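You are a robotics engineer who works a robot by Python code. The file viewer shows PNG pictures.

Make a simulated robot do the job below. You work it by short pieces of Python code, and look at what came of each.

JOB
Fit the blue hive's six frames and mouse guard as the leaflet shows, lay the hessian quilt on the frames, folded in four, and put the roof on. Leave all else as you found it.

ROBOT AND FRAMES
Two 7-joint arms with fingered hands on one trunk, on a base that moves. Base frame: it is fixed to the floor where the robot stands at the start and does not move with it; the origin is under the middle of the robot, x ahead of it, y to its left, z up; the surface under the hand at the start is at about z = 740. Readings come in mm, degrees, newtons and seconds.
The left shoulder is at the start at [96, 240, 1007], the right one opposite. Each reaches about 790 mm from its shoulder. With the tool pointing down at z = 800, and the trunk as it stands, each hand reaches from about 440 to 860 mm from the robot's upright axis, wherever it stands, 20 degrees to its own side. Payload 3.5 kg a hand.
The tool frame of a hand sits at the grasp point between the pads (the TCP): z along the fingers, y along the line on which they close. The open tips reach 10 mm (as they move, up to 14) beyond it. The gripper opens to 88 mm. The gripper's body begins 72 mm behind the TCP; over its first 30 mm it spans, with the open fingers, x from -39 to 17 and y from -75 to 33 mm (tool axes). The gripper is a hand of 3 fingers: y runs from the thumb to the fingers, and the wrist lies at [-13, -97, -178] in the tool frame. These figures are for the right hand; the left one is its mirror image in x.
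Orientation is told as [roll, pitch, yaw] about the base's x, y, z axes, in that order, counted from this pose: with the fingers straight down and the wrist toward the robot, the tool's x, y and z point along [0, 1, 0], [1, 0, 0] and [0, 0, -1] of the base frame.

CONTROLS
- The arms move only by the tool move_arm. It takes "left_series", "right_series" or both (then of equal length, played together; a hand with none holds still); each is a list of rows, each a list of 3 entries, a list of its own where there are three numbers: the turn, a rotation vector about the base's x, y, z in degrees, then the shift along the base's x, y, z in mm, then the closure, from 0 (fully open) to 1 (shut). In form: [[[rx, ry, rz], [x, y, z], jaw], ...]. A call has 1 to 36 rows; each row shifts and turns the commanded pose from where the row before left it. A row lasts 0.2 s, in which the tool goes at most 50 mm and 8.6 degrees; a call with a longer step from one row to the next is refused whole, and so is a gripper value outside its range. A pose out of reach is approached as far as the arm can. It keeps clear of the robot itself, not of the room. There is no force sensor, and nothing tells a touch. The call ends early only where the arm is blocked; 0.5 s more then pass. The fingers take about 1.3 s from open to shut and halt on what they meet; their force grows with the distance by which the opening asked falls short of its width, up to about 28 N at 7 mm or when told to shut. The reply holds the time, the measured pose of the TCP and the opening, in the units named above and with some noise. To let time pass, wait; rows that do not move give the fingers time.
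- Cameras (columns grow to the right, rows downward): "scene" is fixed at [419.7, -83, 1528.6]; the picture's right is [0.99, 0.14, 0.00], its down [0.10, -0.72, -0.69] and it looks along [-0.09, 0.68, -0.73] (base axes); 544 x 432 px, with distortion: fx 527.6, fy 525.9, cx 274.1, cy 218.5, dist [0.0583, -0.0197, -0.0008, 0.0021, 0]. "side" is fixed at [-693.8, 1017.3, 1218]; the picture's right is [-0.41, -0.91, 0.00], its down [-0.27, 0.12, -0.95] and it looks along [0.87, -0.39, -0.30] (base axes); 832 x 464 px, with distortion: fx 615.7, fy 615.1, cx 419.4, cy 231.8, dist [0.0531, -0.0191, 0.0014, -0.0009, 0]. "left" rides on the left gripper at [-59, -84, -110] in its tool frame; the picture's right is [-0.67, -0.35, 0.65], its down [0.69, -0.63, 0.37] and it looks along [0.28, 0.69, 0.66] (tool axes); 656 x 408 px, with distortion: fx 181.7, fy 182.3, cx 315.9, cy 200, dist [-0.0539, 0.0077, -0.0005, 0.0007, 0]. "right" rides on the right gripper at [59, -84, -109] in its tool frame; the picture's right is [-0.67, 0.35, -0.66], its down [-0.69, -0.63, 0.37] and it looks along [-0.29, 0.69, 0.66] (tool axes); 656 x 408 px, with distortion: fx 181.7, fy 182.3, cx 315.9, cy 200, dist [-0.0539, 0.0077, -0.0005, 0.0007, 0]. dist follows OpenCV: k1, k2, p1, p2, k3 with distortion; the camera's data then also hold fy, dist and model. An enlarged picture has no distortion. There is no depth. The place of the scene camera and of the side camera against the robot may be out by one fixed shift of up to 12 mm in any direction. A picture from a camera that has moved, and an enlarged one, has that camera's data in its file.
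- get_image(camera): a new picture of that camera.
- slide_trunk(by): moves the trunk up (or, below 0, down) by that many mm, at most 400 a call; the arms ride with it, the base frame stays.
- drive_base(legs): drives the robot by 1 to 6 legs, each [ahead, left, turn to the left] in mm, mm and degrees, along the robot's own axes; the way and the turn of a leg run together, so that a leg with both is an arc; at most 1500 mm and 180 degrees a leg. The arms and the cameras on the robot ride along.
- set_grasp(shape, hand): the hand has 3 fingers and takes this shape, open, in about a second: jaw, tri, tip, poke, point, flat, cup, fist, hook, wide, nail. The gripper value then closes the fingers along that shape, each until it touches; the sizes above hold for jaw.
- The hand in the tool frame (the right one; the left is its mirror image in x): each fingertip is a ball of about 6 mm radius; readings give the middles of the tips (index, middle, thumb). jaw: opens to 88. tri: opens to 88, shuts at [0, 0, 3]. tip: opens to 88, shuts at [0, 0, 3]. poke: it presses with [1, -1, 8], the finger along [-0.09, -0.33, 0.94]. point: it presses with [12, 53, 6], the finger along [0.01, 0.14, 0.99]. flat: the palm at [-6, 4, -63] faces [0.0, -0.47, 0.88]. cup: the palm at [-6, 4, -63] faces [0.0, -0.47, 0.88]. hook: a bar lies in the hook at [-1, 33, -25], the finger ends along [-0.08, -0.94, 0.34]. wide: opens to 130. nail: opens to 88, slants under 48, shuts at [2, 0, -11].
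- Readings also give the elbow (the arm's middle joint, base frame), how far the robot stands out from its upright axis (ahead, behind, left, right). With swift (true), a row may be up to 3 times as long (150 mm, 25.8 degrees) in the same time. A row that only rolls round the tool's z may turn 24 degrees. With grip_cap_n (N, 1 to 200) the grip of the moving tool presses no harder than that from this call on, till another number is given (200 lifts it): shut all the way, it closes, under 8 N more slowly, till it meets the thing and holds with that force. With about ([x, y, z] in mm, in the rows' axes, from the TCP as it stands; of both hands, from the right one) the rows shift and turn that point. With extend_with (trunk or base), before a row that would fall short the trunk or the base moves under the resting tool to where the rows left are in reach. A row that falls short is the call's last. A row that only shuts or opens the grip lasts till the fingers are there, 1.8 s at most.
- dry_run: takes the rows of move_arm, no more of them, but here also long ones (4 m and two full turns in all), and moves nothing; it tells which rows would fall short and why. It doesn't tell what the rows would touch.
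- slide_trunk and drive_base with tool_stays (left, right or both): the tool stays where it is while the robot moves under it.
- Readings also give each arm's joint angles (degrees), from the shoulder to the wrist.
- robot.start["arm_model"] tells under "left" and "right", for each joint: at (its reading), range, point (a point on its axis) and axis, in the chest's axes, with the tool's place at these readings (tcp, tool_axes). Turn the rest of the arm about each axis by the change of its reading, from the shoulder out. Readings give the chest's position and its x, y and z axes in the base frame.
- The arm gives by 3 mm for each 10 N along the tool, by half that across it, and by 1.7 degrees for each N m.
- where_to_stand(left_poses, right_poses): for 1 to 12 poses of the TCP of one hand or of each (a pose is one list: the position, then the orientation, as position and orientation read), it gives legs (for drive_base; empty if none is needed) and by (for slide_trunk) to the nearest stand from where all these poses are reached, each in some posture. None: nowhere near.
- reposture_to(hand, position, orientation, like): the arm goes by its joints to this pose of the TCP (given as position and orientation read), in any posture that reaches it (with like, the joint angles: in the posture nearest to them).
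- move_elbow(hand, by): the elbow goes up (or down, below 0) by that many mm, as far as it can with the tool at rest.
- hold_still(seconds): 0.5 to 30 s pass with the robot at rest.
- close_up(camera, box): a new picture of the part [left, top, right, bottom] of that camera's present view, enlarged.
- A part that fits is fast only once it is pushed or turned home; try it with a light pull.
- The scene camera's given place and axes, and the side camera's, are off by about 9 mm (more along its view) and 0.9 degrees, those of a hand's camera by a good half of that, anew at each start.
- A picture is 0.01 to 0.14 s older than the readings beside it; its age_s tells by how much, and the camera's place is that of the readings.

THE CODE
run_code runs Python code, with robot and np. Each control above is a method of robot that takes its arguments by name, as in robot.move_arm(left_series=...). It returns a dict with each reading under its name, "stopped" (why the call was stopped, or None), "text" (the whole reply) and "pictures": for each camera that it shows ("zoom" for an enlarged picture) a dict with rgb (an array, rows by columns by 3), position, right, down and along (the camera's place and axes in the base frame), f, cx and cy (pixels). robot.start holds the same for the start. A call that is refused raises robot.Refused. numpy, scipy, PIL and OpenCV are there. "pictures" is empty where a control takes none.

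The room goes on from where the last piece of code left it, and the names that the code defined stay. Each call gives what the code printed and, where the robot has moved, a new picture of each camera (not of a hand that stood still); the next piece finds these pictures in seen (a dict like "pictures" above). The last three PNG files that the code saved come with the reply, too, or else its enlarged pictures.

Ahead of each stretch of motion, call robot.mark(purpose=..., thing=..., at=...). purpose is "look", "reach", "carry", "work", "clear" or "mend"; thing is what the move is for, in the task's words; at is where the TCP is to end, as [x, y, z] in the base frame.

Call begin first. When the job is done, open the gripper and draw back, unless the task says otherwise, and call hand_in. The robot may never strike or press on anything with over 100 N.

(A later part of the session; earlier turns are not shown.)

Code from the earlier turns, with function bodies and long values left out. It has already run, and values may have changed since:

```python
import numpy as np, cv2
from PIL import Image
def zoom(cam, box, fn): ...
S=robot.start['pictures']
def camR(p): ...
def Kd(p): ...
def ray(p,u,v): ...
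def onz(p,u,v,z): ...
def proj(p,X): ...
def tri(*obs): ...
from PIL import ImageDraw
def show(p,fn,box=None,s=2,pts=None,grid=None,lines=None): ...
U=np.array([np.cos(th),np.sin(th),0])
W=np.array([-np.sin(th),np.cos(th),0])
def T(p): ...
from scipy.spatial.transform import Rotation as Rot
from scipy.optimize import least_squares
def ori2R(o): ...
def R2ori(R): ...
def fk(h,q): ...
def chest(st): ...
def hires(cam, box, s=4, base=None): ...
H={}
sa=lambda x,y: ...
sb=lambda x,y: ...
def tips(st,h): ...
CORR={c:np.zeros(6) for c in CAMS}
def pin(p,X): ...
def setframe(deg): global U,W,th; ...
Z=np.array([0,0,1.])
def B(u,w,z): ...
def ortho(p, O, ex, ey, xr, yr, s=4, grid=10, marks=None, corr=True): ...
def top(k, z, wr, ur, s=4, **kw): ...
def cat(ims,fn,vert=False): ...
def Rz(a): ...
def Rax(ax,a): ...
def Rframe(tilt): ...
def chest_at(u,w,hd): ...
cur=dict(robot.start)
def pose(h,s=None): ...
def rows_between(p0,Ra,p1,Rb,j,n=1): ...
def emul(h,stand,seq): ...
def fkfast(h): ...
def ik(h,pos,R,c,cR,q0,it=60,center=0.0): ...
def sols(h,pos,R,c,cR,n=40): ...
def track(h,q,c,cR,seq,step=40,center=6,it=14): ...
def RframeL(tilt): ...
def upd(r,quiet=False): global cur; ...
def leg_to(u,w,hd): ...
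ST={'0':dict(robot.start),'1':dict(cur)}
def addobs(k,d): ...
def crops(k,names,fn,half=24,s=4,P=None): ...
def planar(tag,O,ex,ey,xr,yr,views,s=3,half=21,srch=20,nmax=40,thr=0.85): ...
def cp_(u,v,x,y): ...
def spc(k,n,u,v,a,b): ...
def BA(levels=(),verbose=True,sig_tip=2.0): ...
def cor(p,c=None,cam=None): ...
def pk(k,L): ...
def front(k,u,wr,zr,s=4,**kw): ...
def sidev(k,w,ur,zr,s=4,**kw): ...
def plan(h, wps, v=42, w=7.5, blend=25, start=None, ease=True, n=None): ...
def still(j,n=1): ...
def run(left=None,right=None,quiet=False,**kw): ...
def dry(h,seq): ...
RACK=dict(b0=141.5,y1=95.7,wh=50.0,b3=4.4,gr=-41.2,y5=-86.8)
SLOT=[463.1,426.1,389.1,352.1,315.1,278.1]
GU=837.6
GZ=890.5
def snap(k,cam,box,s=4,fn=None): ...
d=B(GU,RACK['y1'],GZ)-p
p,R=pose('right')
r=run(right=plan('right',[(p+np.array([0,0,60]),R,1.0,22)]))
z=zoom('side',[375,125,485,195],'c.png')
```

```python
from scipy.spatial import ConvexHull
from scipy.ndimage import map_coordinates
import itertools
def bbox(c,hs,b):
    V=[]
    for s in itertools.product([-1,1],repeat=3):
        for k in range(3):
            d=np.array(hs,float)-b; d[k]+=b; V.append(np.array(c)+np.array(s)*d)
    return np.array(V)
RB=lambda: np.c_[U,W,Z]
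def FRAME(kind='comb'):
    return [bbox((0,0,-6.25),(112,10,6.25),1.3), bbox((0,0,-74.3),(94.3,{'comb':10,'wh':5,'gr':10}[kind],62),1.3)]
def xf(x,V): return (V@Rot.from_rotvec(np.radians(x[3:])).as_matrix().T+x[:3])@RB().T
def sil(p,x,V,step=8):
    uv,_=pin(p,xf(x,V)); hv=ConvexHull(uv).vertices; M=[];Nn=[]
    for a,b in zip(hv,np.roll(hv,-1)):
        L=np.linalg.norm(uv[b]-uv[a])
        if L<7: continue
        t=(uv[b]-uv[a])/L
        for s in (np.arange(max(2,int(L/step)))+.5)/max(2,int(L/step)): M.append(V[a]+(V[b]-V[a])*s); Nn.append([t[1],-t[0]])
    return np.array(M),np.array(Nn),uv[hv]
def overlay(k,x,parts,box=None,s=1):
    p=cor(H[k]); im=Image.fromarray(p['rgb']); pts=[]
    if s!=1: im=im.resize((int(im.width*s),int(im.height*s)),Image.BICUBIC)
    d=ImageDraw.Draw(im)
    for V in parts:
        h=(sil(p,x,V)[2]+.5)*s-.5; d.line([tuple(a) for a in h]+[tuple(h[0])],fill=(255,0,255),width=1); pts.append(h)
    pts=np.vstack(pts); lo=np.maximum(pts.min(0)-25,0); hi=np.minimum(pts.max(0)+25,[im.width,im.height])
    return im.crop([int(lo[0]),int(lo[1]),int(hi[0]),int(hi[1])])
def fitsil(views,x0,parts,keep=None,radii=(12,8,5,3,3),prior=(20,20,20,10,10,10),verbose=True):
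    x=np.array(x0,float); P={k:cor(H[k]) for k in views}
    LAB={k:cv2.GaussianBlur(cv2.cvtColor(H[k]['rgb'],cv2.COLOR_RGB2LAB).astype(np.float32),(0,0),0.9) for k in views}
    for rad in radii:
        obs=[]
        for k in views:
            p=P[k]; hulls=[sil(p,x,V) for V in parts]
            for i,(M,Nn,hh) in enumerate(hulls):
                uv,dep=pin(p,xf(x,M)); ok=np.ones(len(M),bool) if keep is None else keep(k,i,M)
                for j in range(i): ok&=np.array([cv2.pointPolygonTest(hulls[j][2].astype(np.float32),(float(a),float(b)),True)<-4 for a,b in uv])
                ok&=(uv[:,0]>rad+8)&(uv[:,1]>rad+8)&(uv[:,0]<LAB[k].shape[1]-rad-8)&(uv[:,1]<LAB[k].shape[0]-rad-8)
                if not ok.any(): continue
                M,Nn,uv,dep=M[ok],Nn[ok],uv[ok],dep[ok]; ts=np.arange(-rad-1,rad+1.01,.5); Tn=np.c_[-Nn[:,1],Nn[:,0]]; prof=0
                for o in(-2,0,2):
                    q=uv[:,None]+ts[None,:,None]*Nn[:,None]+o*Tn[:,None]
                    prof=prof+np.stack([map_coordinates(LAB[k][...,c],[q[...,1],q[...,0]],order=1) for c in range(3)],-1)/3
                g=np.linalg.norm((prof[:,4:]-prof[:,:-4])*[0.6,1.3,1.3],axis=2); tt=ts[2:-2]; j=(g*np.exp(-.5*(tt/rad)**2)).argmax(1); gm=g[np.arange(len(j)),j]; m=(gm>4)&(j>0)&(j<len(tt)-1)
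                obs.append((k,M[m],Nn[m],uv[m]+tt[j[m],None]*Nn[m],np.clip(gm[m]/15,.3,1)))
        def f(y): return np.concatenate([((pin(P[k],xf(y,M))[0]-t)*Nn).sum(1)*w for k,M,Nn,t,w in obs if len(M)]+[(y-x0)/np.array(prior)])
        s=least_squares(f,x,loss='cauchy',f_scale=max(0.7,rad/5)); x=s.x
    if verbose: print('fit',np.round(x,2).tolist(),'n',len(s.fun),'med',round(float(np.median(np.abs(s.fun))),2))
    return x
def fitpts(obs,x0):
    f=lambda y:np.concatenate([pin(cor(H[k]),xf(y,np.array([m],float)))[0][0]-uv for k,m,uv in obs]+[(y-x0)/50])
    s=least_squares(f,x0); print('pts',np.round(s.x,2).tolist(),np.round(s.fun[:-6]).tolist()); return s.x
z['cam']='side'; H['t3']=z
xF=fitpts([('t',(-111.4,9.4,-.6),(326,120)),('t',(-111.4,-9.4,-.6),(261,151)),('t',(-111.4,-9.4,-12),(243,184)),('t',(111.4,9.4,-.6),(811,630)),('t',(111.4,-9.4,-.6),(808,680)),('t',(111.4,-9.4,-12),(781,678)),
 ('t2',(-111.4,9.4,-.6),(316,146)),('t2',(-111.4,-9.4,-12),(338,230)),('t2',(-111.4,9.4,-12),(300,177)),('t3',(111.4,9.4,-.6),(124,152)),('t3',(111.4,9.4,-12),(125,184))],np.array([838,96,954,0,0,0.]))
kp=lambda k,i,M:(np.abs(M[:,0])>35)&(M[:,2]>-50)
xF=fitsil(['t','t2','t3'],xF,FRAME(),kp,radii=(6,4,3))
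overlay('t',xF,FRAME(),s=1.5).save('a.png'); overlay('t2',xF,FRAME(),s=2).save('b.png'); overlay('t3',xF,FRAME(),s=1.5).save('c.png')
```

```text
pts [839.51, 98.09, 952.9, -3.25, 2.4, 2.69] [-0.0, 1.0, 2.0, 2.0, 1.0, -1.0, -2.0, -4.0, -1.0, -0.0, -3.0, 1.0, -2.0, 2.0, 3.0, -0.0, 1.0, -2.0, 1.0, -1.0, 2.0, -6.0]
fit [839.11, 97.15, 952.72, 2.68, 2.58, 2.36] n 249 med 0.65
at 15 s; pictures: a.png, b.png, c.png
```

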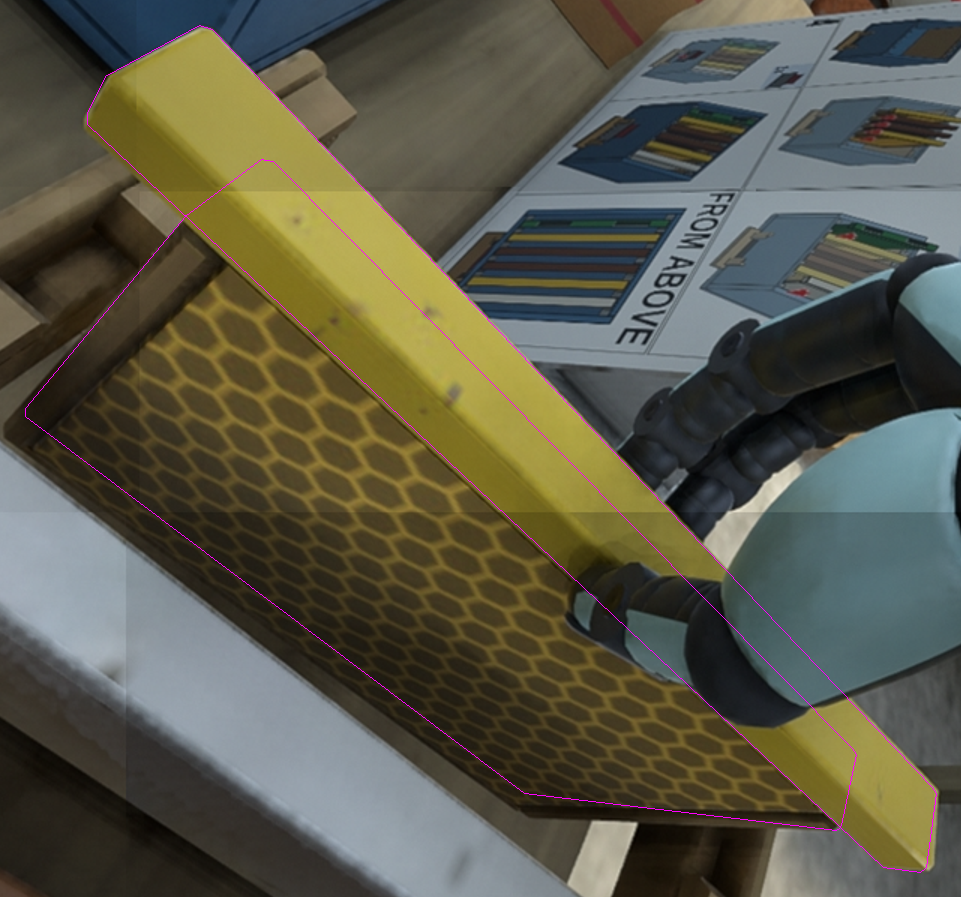

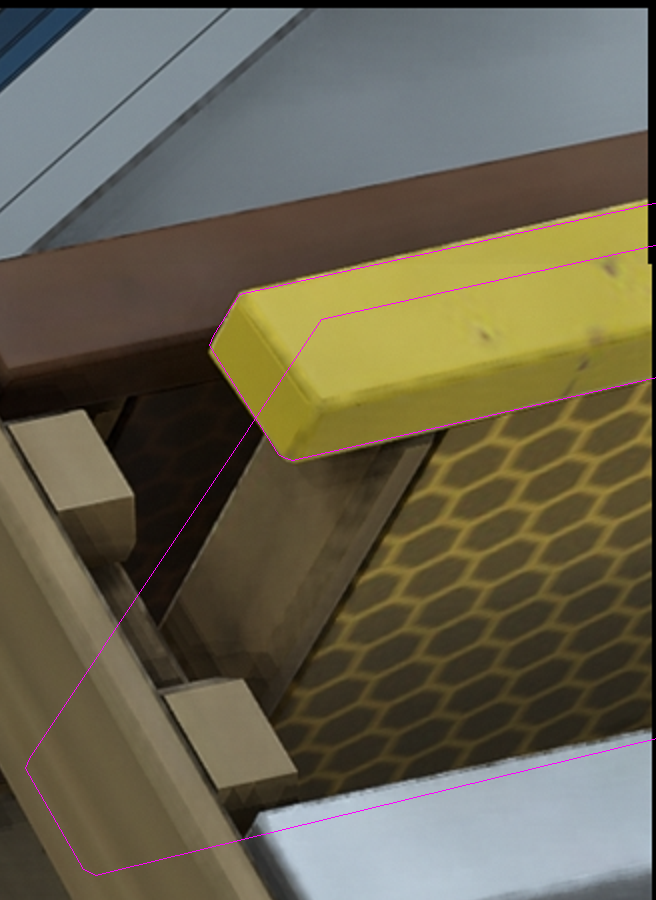

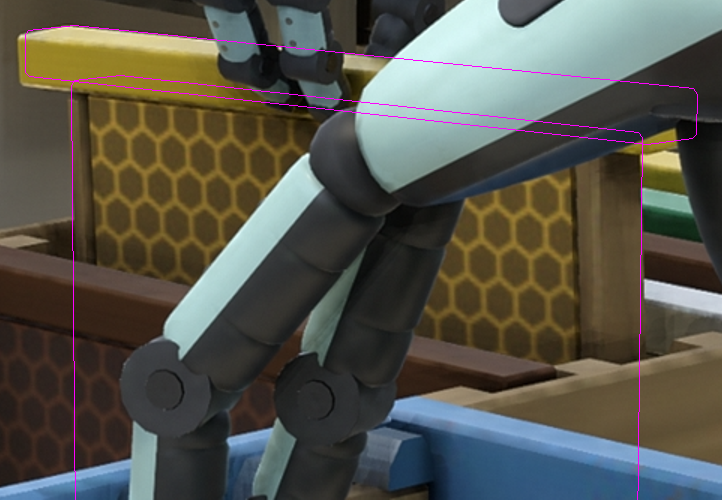

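```python
xF=fitpts([('t',(-111.4,9.4,-.6),(326,120)),('t',(-111.4,-9.4,-.6),(261,151)),('t',(-111.4,-9.4,-12),(243,184)),('t',(111.4,9.4,-.6),(811,630)),('t',(111.4,-9.4,-.6),(808,680)),('t',(111.4,-9.4,-12),(781,678)),
 ('t',(-94,-9.5,-134),(190,390)),('t',(94,-9.5,-134),(537,643)),
 ('t2',(-111.4,9.4,-.6),(316,146)),('t2',(-111.4,-9.4,-12),(338,230)),('t2',(-111.4,9.4,-12),(300,177)),('t3',(111.4,9.4,-.6),(124,152)),('t3',(111.4,9.4,-12),(125,184))],xF)
def objpose(x): return RB()@x[:3], RB()@Rot.from_rotvec(np.radians(x[3:])).as_matrix()
def hold(h,x,s=None):
    p,R=pose(h,s); o,Ro=objpose(x); return R.T@(o-p), R.T@Ro
def hand_for(hd,x):
    o,Ro=objpose(np.array(x,float)); R=Ro@hd[1].T; return o-R@hd[0],R
def obj_now(h,hd,s=None):
    p,R=pose(h,s); return np.r_[RB().T@(p+R@hd[0]),np.degrees(Rot.from_matrix(RB().T@R@hd[1]).as_rotvec())]
xF=np.array([839.2,97.5,952.8,-1.0,2.4,2.4])
HD=hold('right',xF)
a=hand_for(HD,[838.4,96,990,0,0,0]); b=hand_for(HD,[838.4,96,1068,0,0,0]); c=hand_for(HD,[551.6,SLOT[1],1068,0,0,0])
print(R2ori(c[1]),T(c[0]))
r=run(right=plan('right',[(*a,1,28),(*b,1,32),(*c,1,40)],blend=[0,24]))
snap('t','right',[130,60,420,360],3.5,'a.png'); snap('t2','scene',[215,60,425,300],4,'b.png')
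```

```text
pts [839.55, 97.92, 952.88, -0.4, 2.4, 2.64] [-0.0, 0.0, 0.0, 4.0, 1.0, -0.0, -1.0, -3.0, -2.0, -0.0, -4.0, -0.0, -1.0, -1.0, -2.0, 0.0, -2.0, 2.0, 1.0, -0.0, 1.0, -4.0, 1.0, -3.0, 2.0, -7.0]
[ -5.4  -0.9 108.4] [ 549.7  425.8 1064. ]
stopped: None t 18.5 rows 16 chest [ 168.6  113.9 1016.5]
  right T [ 551.4  425.9 1063.2] ori [-5.5, -0.8, 108.4] gap 17.7 q [122.3, 26.9, -53.2, 74.0, 114.2, -95.3, 40.7] elb [ 569.9   66.4 1116.1] 
   tips [[7.1, 14.0, 3.0], [-8.5, 15.6, 1.7], [2.0, -12.0, 1.0]]
at 18 s; pictures: scene, right, side, a.png, b.png
```

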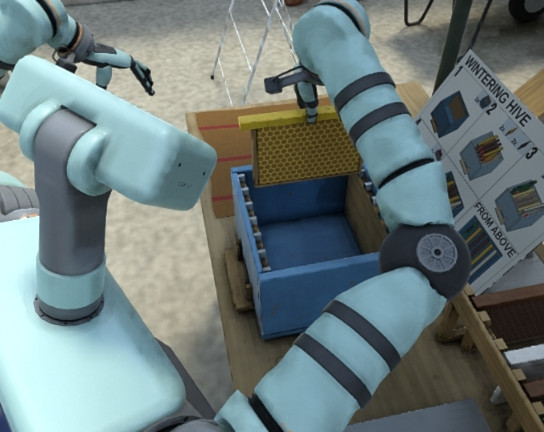

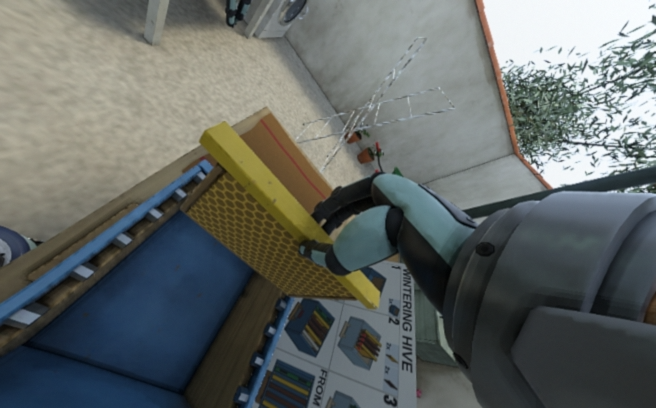

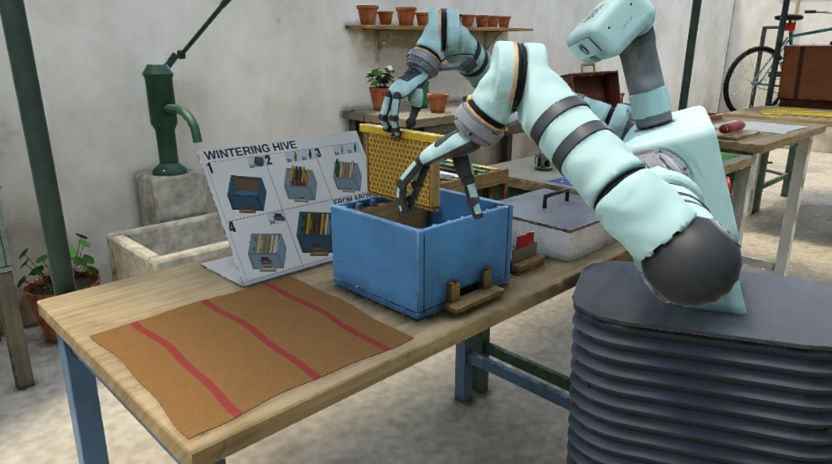

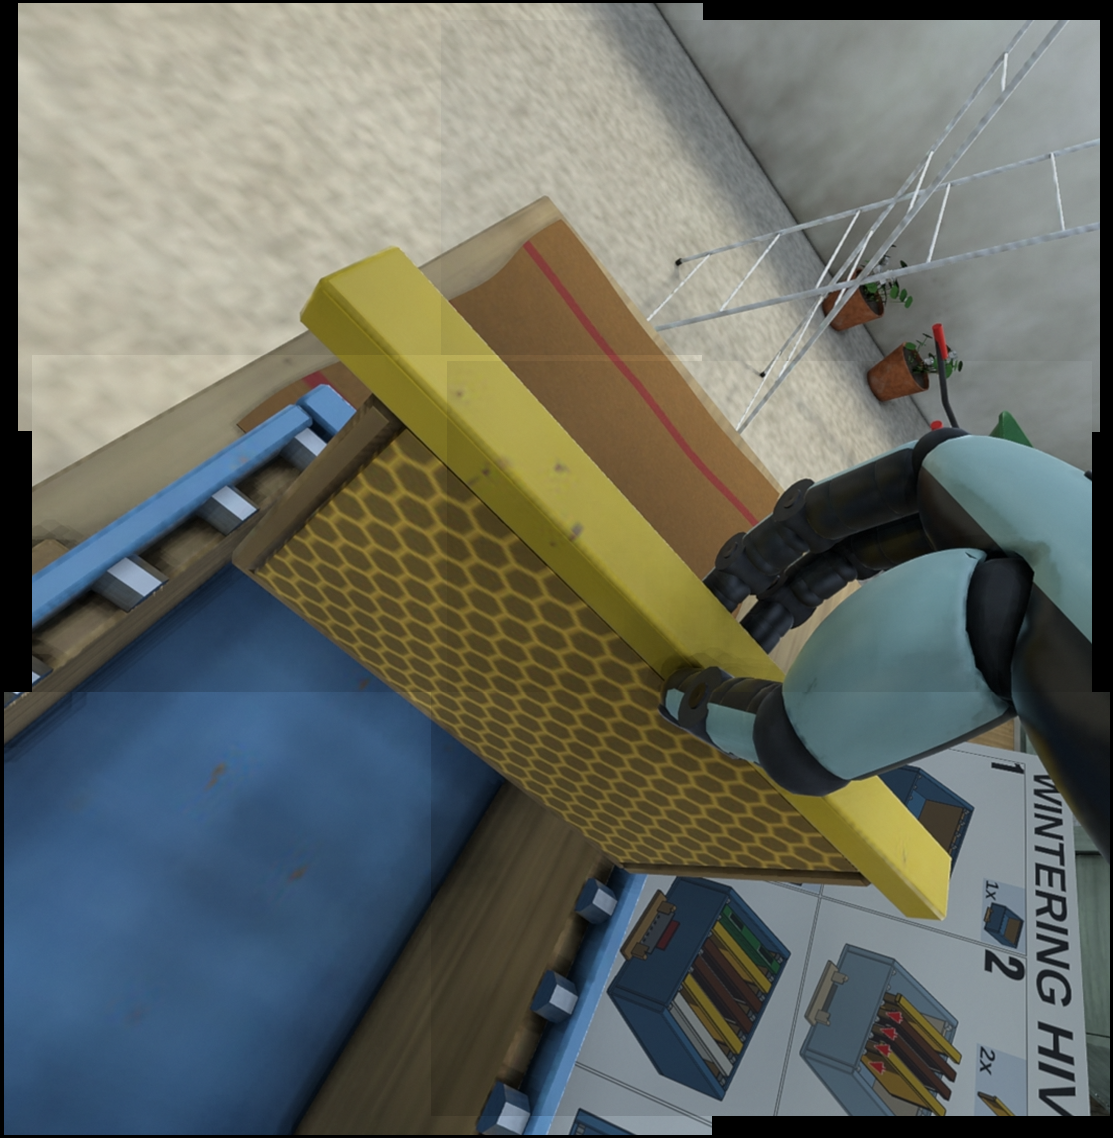

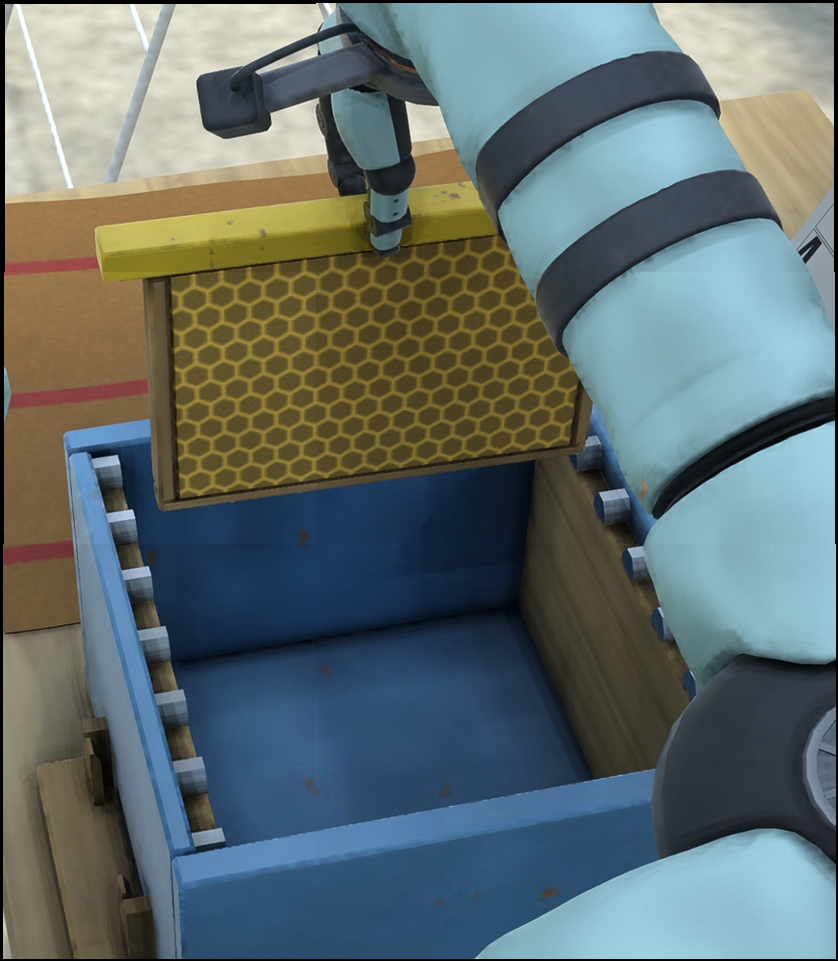

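```python
SPW=[481.6,444.6,407.6,370.6,333.6,296.6,259.6]
def quad(u0,u1,w0,w1,z): return np.array([[u0,w0,z],[u1,w0,z],[u1,w1,z],[u0,w1,z]],float)
SPQ=[quad(653.4,665.2,w-3,w+3,909.9) for w in SPW]+[quad(438.0,449.9,w-3.1,w+2.9,909.9) for w in SPW]
def refine_cam(k,quads=None,verbose=True):
    # small correction of a hand picture's pose from the spacers' bright tops
    p0=H[k]; p0['D']=np.zeros(6); Lb=cv2.GaussianBlur(cv2.cvtColor(p0['rgb'],cv2.COLOR_RGB2LAB).astype(np.float32),(0,0),0.8); D=np.zeros(6)
    for rad in(5,3,2):
        p=cor(p0,CORR[p0['cam']]+D); Ms=[];Ns=[];Ts=[];used=0
        for V in quads or SPQ:
            uvq,dep=pin(p,V@RB().T)
            if dep.min()<20 or uvq.min()<12 or uvq[:,0].max()>Lb.shape[1]-12 or uvq[:,1].max()>Lb.shape[0]-12: continue
            c=uvq.mean(0).astype(int); col=Lb[c[1],c[0]]
            if not(col[0]>85 and -26<col[2]-128<-2 and abs(col[1]-128)<6): continue
            M,Nn,_=sil(p,np.zeros(6),V,step=4); uv,_=pin(p,M@RB().T); ts=np.arange(-rad-1,rad+1.01,.5); q=uv[:,None]+ts[None,:,None]*Nn[:,None]
            pr=np.stack([map_coordinates(Lb[...,c_],[q[...,1],q[...,0]],order=1) for c_ in range(3)],-1); dd=np.linalg.norm(pr-col,axis=2)
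            g=dd[:,4:]-dd[:,:-4]; j=g.argmax(1); m=(g.max(1)>8)&(j>0)&(j<g.shape[1]-1)
            Ms.append(M[m]);Ns.append(Nn[m]);Ts.append(uv[m]+ts[2:-2][j[m],None]*Nn[m]); used+=1
        if not used: print('no spacers'); return
        M,Nn,Tt=np.vstack(Ms)@RB().T,np.vstack(Ns),np.vstack(Ts)
        f=lambda d:np.r_[((pin(cor(p0,CORR[p0['cam']]+d),M)[0]-Tt)*Nn).sum(1)/2,d/np.array([.7,.7,.7,.15,.15,.15])]
        s=least_squares(f,D,loss='cauchy',f_scale=.6); D=s.x
    p0['D']=D
    if verbose: print('cam',k,'spacers',used,np.round(D,2).tolist(),'med px',round(2*float(np.median(np.abs(s.fun))),2))
refine_cam('t'); refine_cam('t2')
H['t2'].pop('D')
z=zoom('side',[345,105,465,225],'c.png'); z['cam']='side'; H['t3']=z
x0=obj_now('right',HD); print(x0)
kp=lambda k,i,M:~((np.abs(M[:,0])<35)&(M[:,2]>-30))&~((k=='t2')&(M[:,0]>45)&(M[:,2]>-100))
xF=fitsil(['t','t2','t3'],x0,FRAME(),kp,radii=(14,10,6,4,3))
overlay('t',xF,FRAME(),s=1.4).save('a.png'); overlay('t2',xF,FRAME(),s=2).save('b.png'); overlay('t3',xF,FRAME(),s=2).save('c.png')
```

```text
cam t spacers 5 [0.19, 0.01, 0.8, -0.01, -0.1, 0.01] med px 0.47
cam t2 spacers 9 [-0.1, -0.14, 0.15, 0.0, -0.01, -0.02] med px 0.4
c.png 3.84 times; it has an f, cx and cy of its own (461, 832, 3) 2365.7 471.1 486.8
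[ 553.3  426.2 1067.2   -0.1   -0.1   -0. ]
fit [552.29, 425.96, 1066.26, 0.89, 0.12, -1.53] n 489 med 0.44
at 18 s; pictures: a.png, b.png, c.png
```

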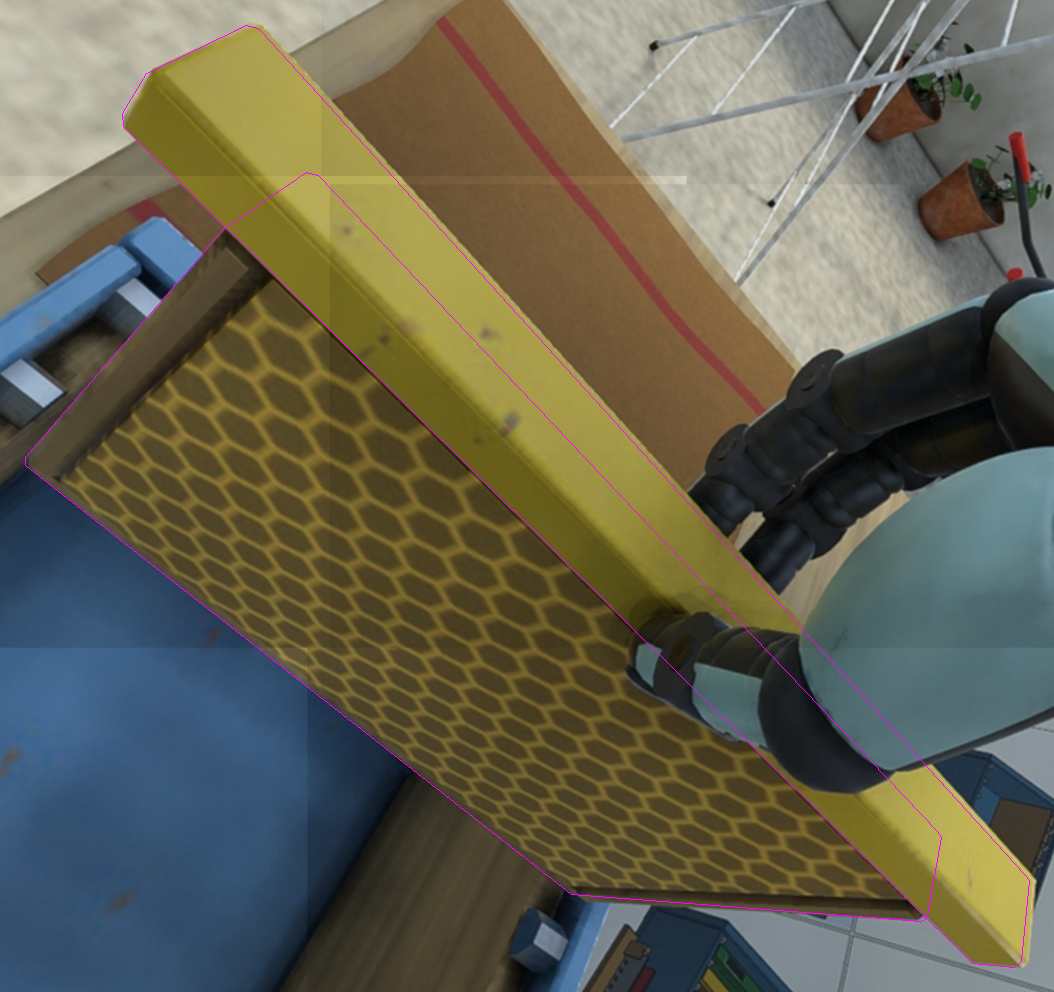

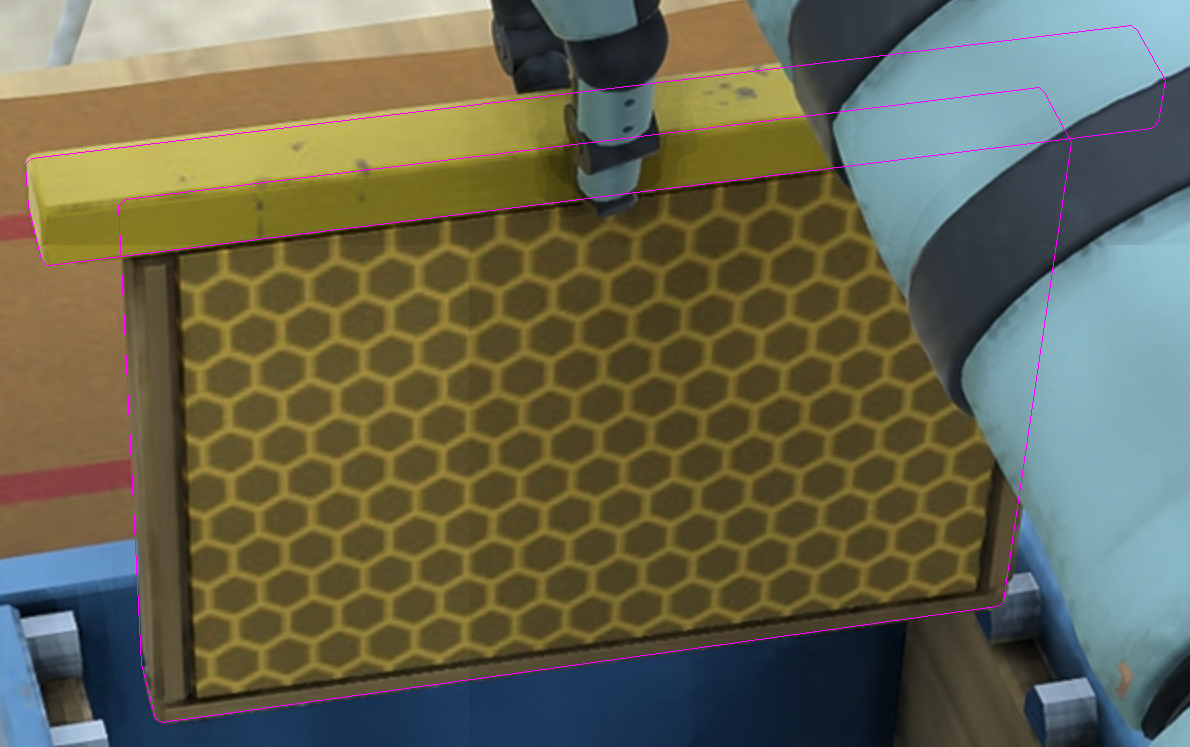

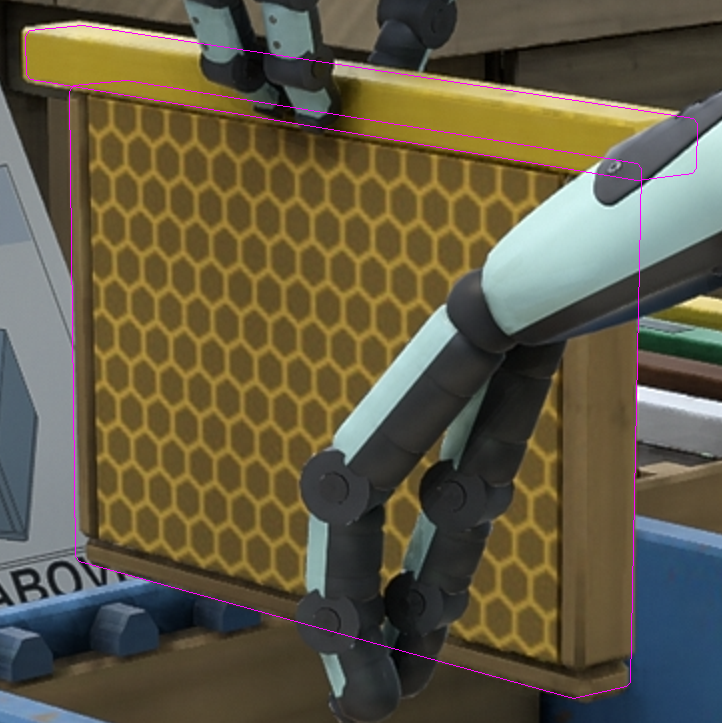

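```python
HD=hold('right',xF)
a=hand_for(HD,[551.6,SLOT[1],1030,0,0,0]); b=hand_for(HD,[551.6,SLOT[1],933,0,0,0])
r=run(right=plan('right',[(*a,1,22),(*b,1,26)],blend=0))
def look(kind='comb',scene=True,side=True,low=True,radii=(10,6,4,3),fns=True):
    snap('t','right',[110,60,420,380],3.5); refine_cam('t'); vs=['t']; x0=obj_now('right',HD)
    uv=proj(cor(S['scene']),xf(x0,np.vstack(FRAME(kind)))); lo=uv.min(0)-14; hi=uv.max(0)+14
    if scene: snap('t2','scene',[int(lo[0]),int(max(0,lo[1])),int(hi[0]),int(hi[1])],4); vs.append('t2')
    if side:
        uv=proj(cor(S['side']),xf(x0,np.vstack(FRAME(kind)))); lo=uv.min(0)-12; hi=uv.max(0)+12
        zz=robot.close_up(camera='side',box=[int(lo[0]),int(lo[1]),int(hi[0]),int(hi[1])])['pictures']['zoom']; zz['cam']='side'; H['t3']=zz; vs.append('t3')
    zmin=905-x0[2]
    kp=lambda k,i,M:~((np.abs(M[:,0])<35)&(M[:,2]>-30))&~((k=='t2')&(M[:,0]>45)&(M[:,2]>-100))&((M[:,2]>zmin)|((k=='t')&(M[:,2]>BOT)))
    print('pred',np.round(x0,1)); x=fitsil(vs,x0,FRAME(kind),kp,radii=radii,prior=(5,5,5,2,3,3))
    overlay('t',x,FRAME(kind),s=1.2).save('a.png')
    if len(vs)>1: cat([overlay(k,x,FRAME(kind),s=1.6) for k in vs[1:]],'b.png')
    return x
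BOT=-200
xF=look()
```

```text
stopped: None t 21.1 rows 7 chest [ 168.5  113.9 1016.5]
  right T [549.7 424.1 930. ] ori [-5.4, -0.1, 109.7] gap 17.4 q [107.2, 27.1, -58.1, 87.0, 98.8, -84.9, 41.3] elb [ 593.7   51.9 1032.8] 
   tips [[0.6, 14.5, 3.4], [-9.0, 13.0, 0.6], [5.3, -10.7, 0.9]]
cam t spacers 5 [-0.08, -0.96, -0.09, -0.06, -0.07, 0.09] med px 0.46
pred [550.6 424.2 933.1   0.2   0.2  -0.2]
fit [548.19, 424.85, 933.28, 0.07, -0.37, -0.5] n 162 med 0.46
at 21 s; pictures: scene, right, side, a.png, b.png
```

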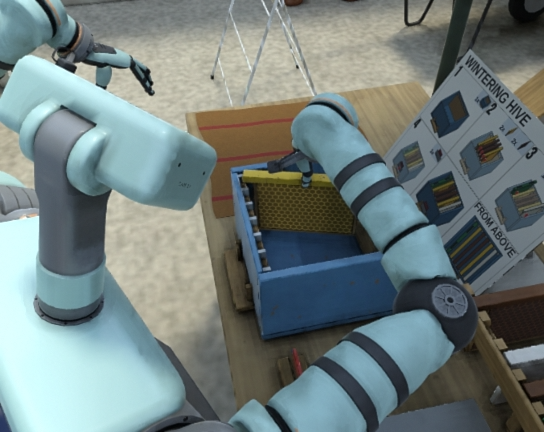

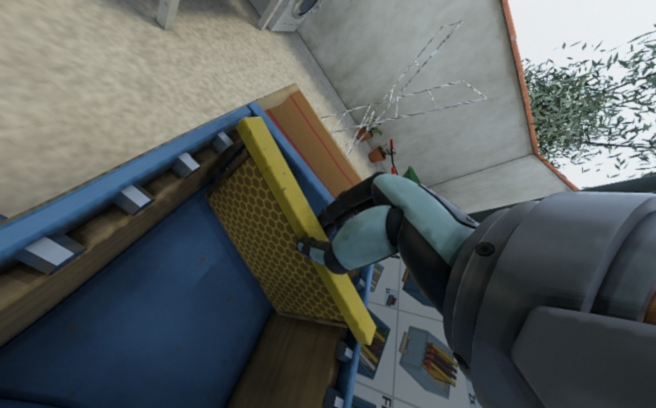

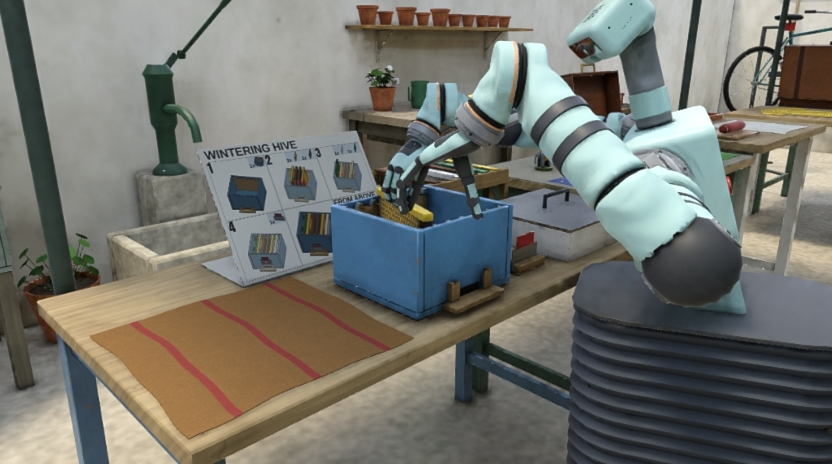

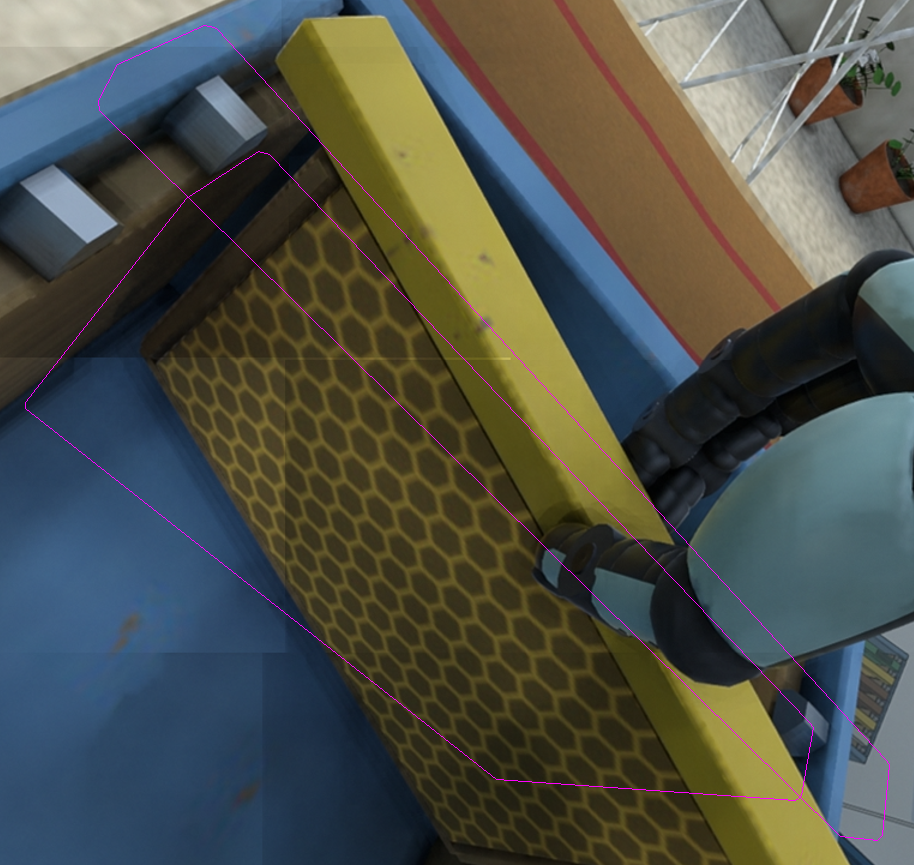

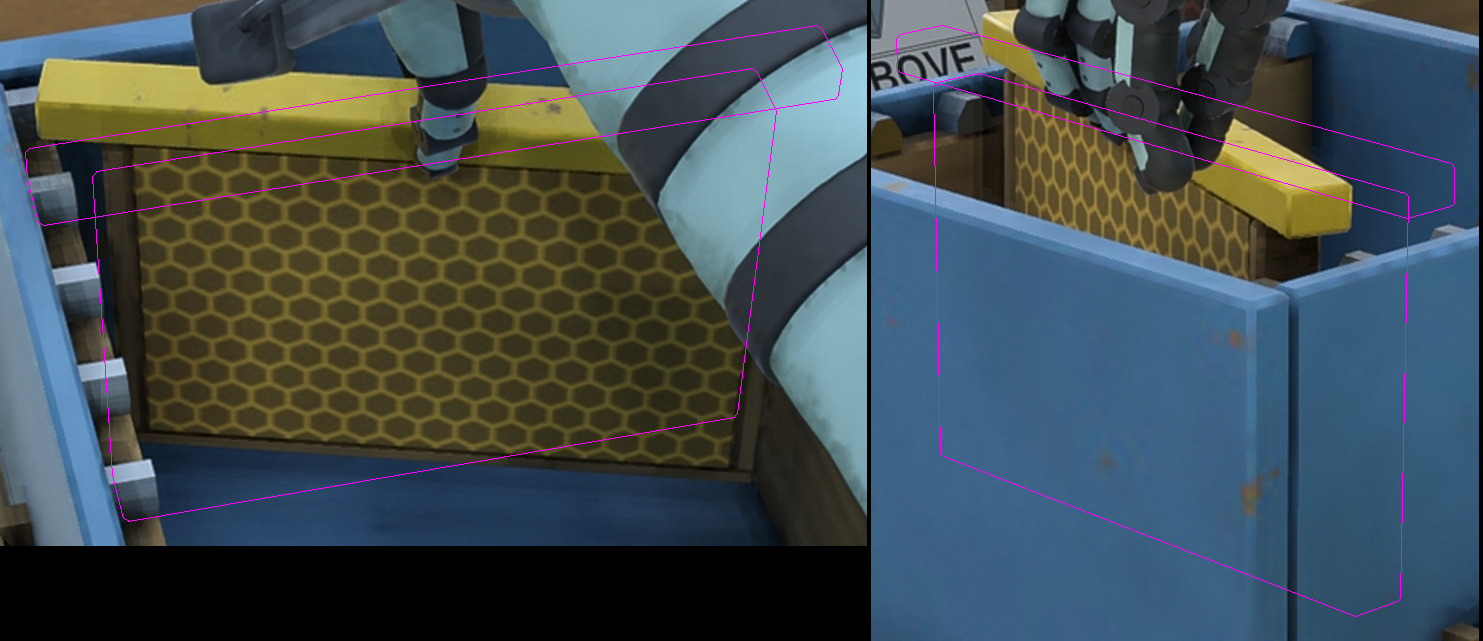

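```python
def keepf(x0):
    zmin=905-x0[2]
    return lambda k,i,M:~((np.abs(M[:,0])<35)&(M[:,2]>-30))&~((k=='t2')&(M[:,0]>45)&(M[:,2]>-100))&((M[:,2]>zmin)|((k!='t3')&(M[:,2]<-120)))
x0=obj_now('right',HD); best=None
for yw in [-13,-16,-19]:
    x=x0.copy(); x[5]=yw
    x=fitsil(['t','t2','t3'],x,FRAME(),keepf(x0),radii=(20,14,10,6,4,3))
    if yw==-16: xF=x
overlay('t',xF,FRAME(),s=1.2).save('a.png'); cat([overlay(k,xF,FRAME(),s=1.6) for k in ['t2','t3']],'b.png')
z=zoom('right',[280,190,380,290],'c.png')
```

```text
fit [550.76, 424.38, 933.11, 1.54, -0.59, -18.69] n 321 med 0.33
fit [550.77, 424.38, 933.11, 1.54, -0.6, -18.69] n 321 med 0.32
fit [550.8, 424.38, 933.1, 1.53, -0.59, -18.69] n 320 med 0.3
c.png 4.05 times; it has an f, cx and cy of its own (412, 656, 3) 736.6 269.6 40.4
at 21 s; pictures: a.png, b.png, c.png
```

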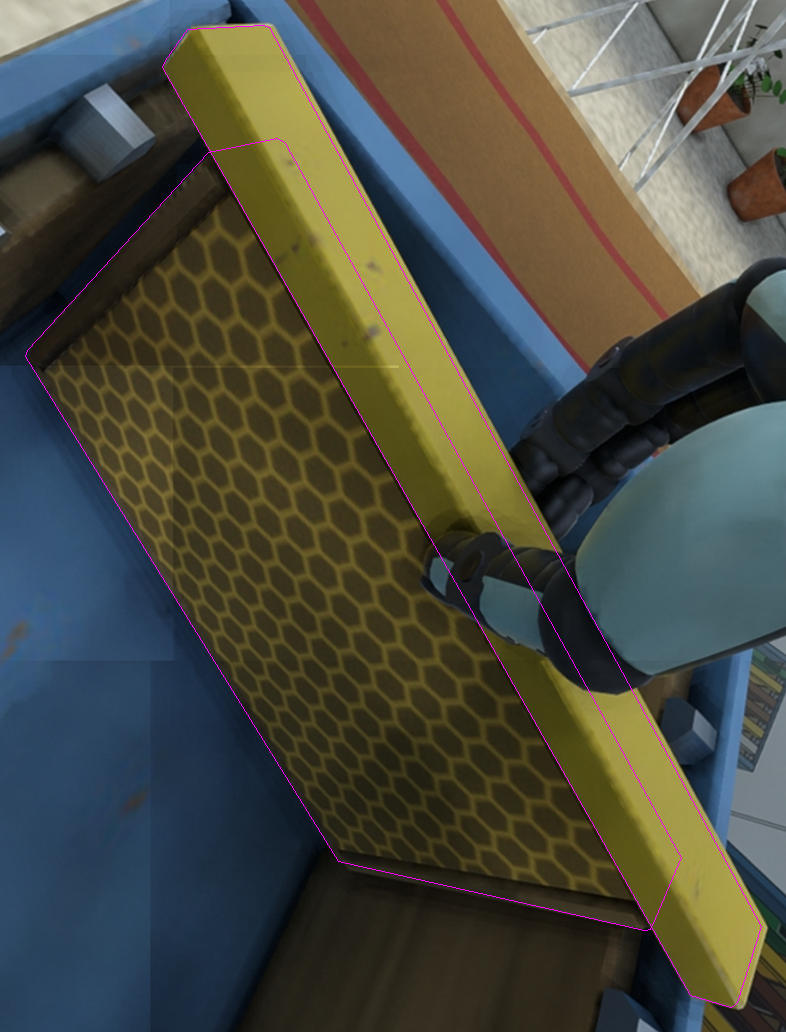

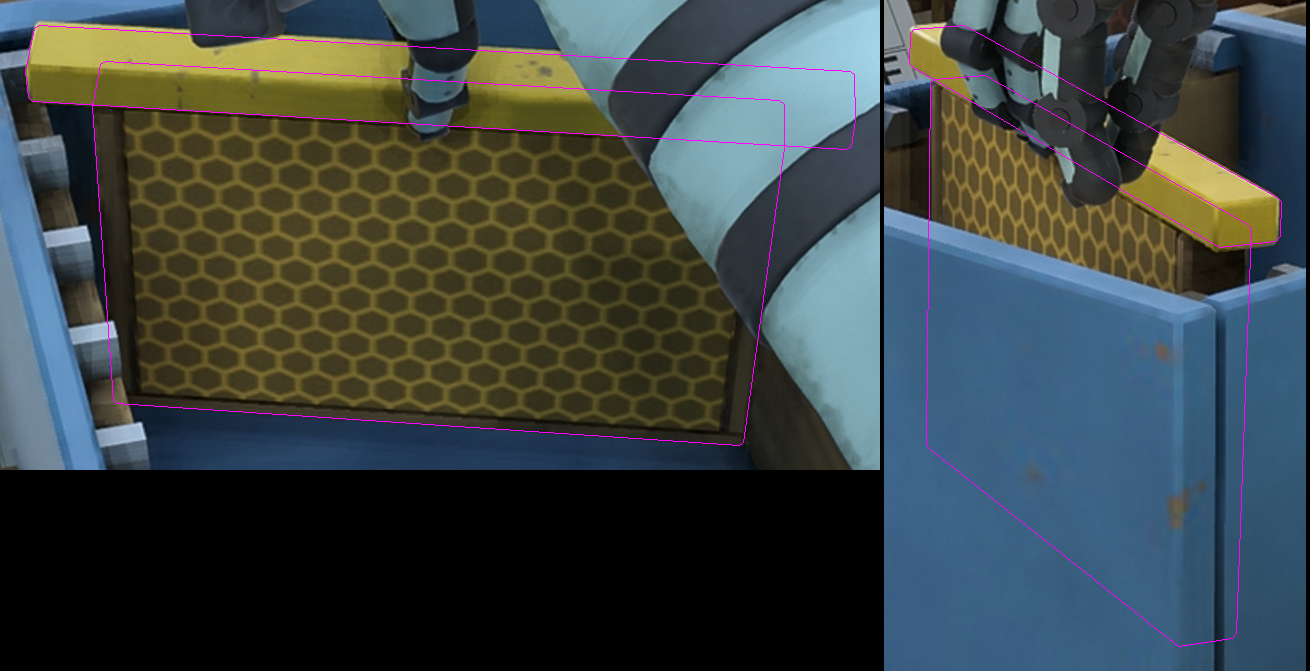

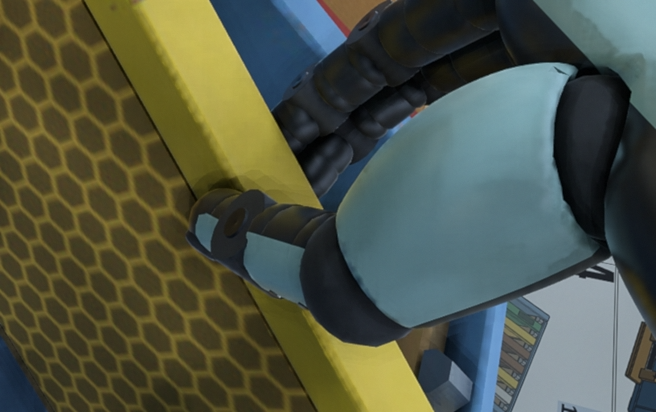

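```python
robot.mark(purpose='mend',thing='yellow frame',at=B(550.5,SLOT[1],926).tolist())
HD=hold('right',xF)
b=hand_for(HD,[551.6,SLOT[1],930,0,0,0]); print(R2ori(b[1]),T(b[0]))
r=run(right=plan('right',[(*b,1,26)],w=4.5))
def look(kind='comb',scene=True,side=True,radii=(14,10,6,4,3),yaws=(0,),refine=True):
    snap('t','right',[110,60,420,380],3.5)
    if refine: refine_cam('t')
    vs=['t']; x0=obj_now('right',HD)
    uv=proj(cor(S['scene']),xf(x0,np.vstack(FRAME(kind)))); lo=uv.min(0)-14; hi=uv.max(0)+14
    if scene: snap('t2','scene',[int(lo[0]),int(max(0,lo[1])),int(hi[0]),int(hi[1])],4); vs.append('t2')
    if side:
        uv=proj(cor(S['side']),xf(x0,np.vstack(FRAME(kind)))); lo=uv.min(0)-12; hi=uv.max(0)+12
        zz=robot.close_up(camera='side',box=[int(lo[0]),int(lo[1]),int(hi[0]),int(hi[1])])['pictures']['zoom']; zz['cam']='side'; H['t3']=zz; vs.append('t3')
    print('pred',np.round(x0,1))
    x=fitsil(vs,x0,FRAME(kind),keepf(x0),radii=radii,prior=(5,5,5,2,3,6))
    showfit(x,vs,kind); return x
def showfit(x,vs=('t','t2','t3'),kind='comb'):
    overlay('t',x,FRAME(kind),s=1.1).save('a.png')
    if len(vs)>1: cat([overlay(k,x,FRAME(kind),s=1.4) for k in vs[1:]],'b.png')
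xF=look()
```

```text
[ -4.6   1.3 128.4] [550.7 425.4 926.9]
stopped: None t 22.8 rows 6 chest [ 168.5  113.8 1016.5]
  right T [550.  426.7 927.1] ori [-4.6, 1.4, 128.4] gap 16.9 q [104.8, 24.1, -53.1, 78.6, 110.0, -87.0, 15.4] elb [ 588.8   64.  1018.7] 
   tips [[9.7, 12.5, 2.5], [-8.5, 16.2, 1.8], [-2.5, -12.5, 1.3]]
cam t spacers 5 [0.02, -0.6, -0.11, 0.19, 0.06, 0.17] med px 0.48
pred [550.9 427.4 930.2  -0.1  -0.    0. ]
fit [548.73, 427.68, 930.14, -0.05, -0.15, 0.38] n 161 med 0.52
at 23 s; pictures: scene, right, side, a.png, b.png
```

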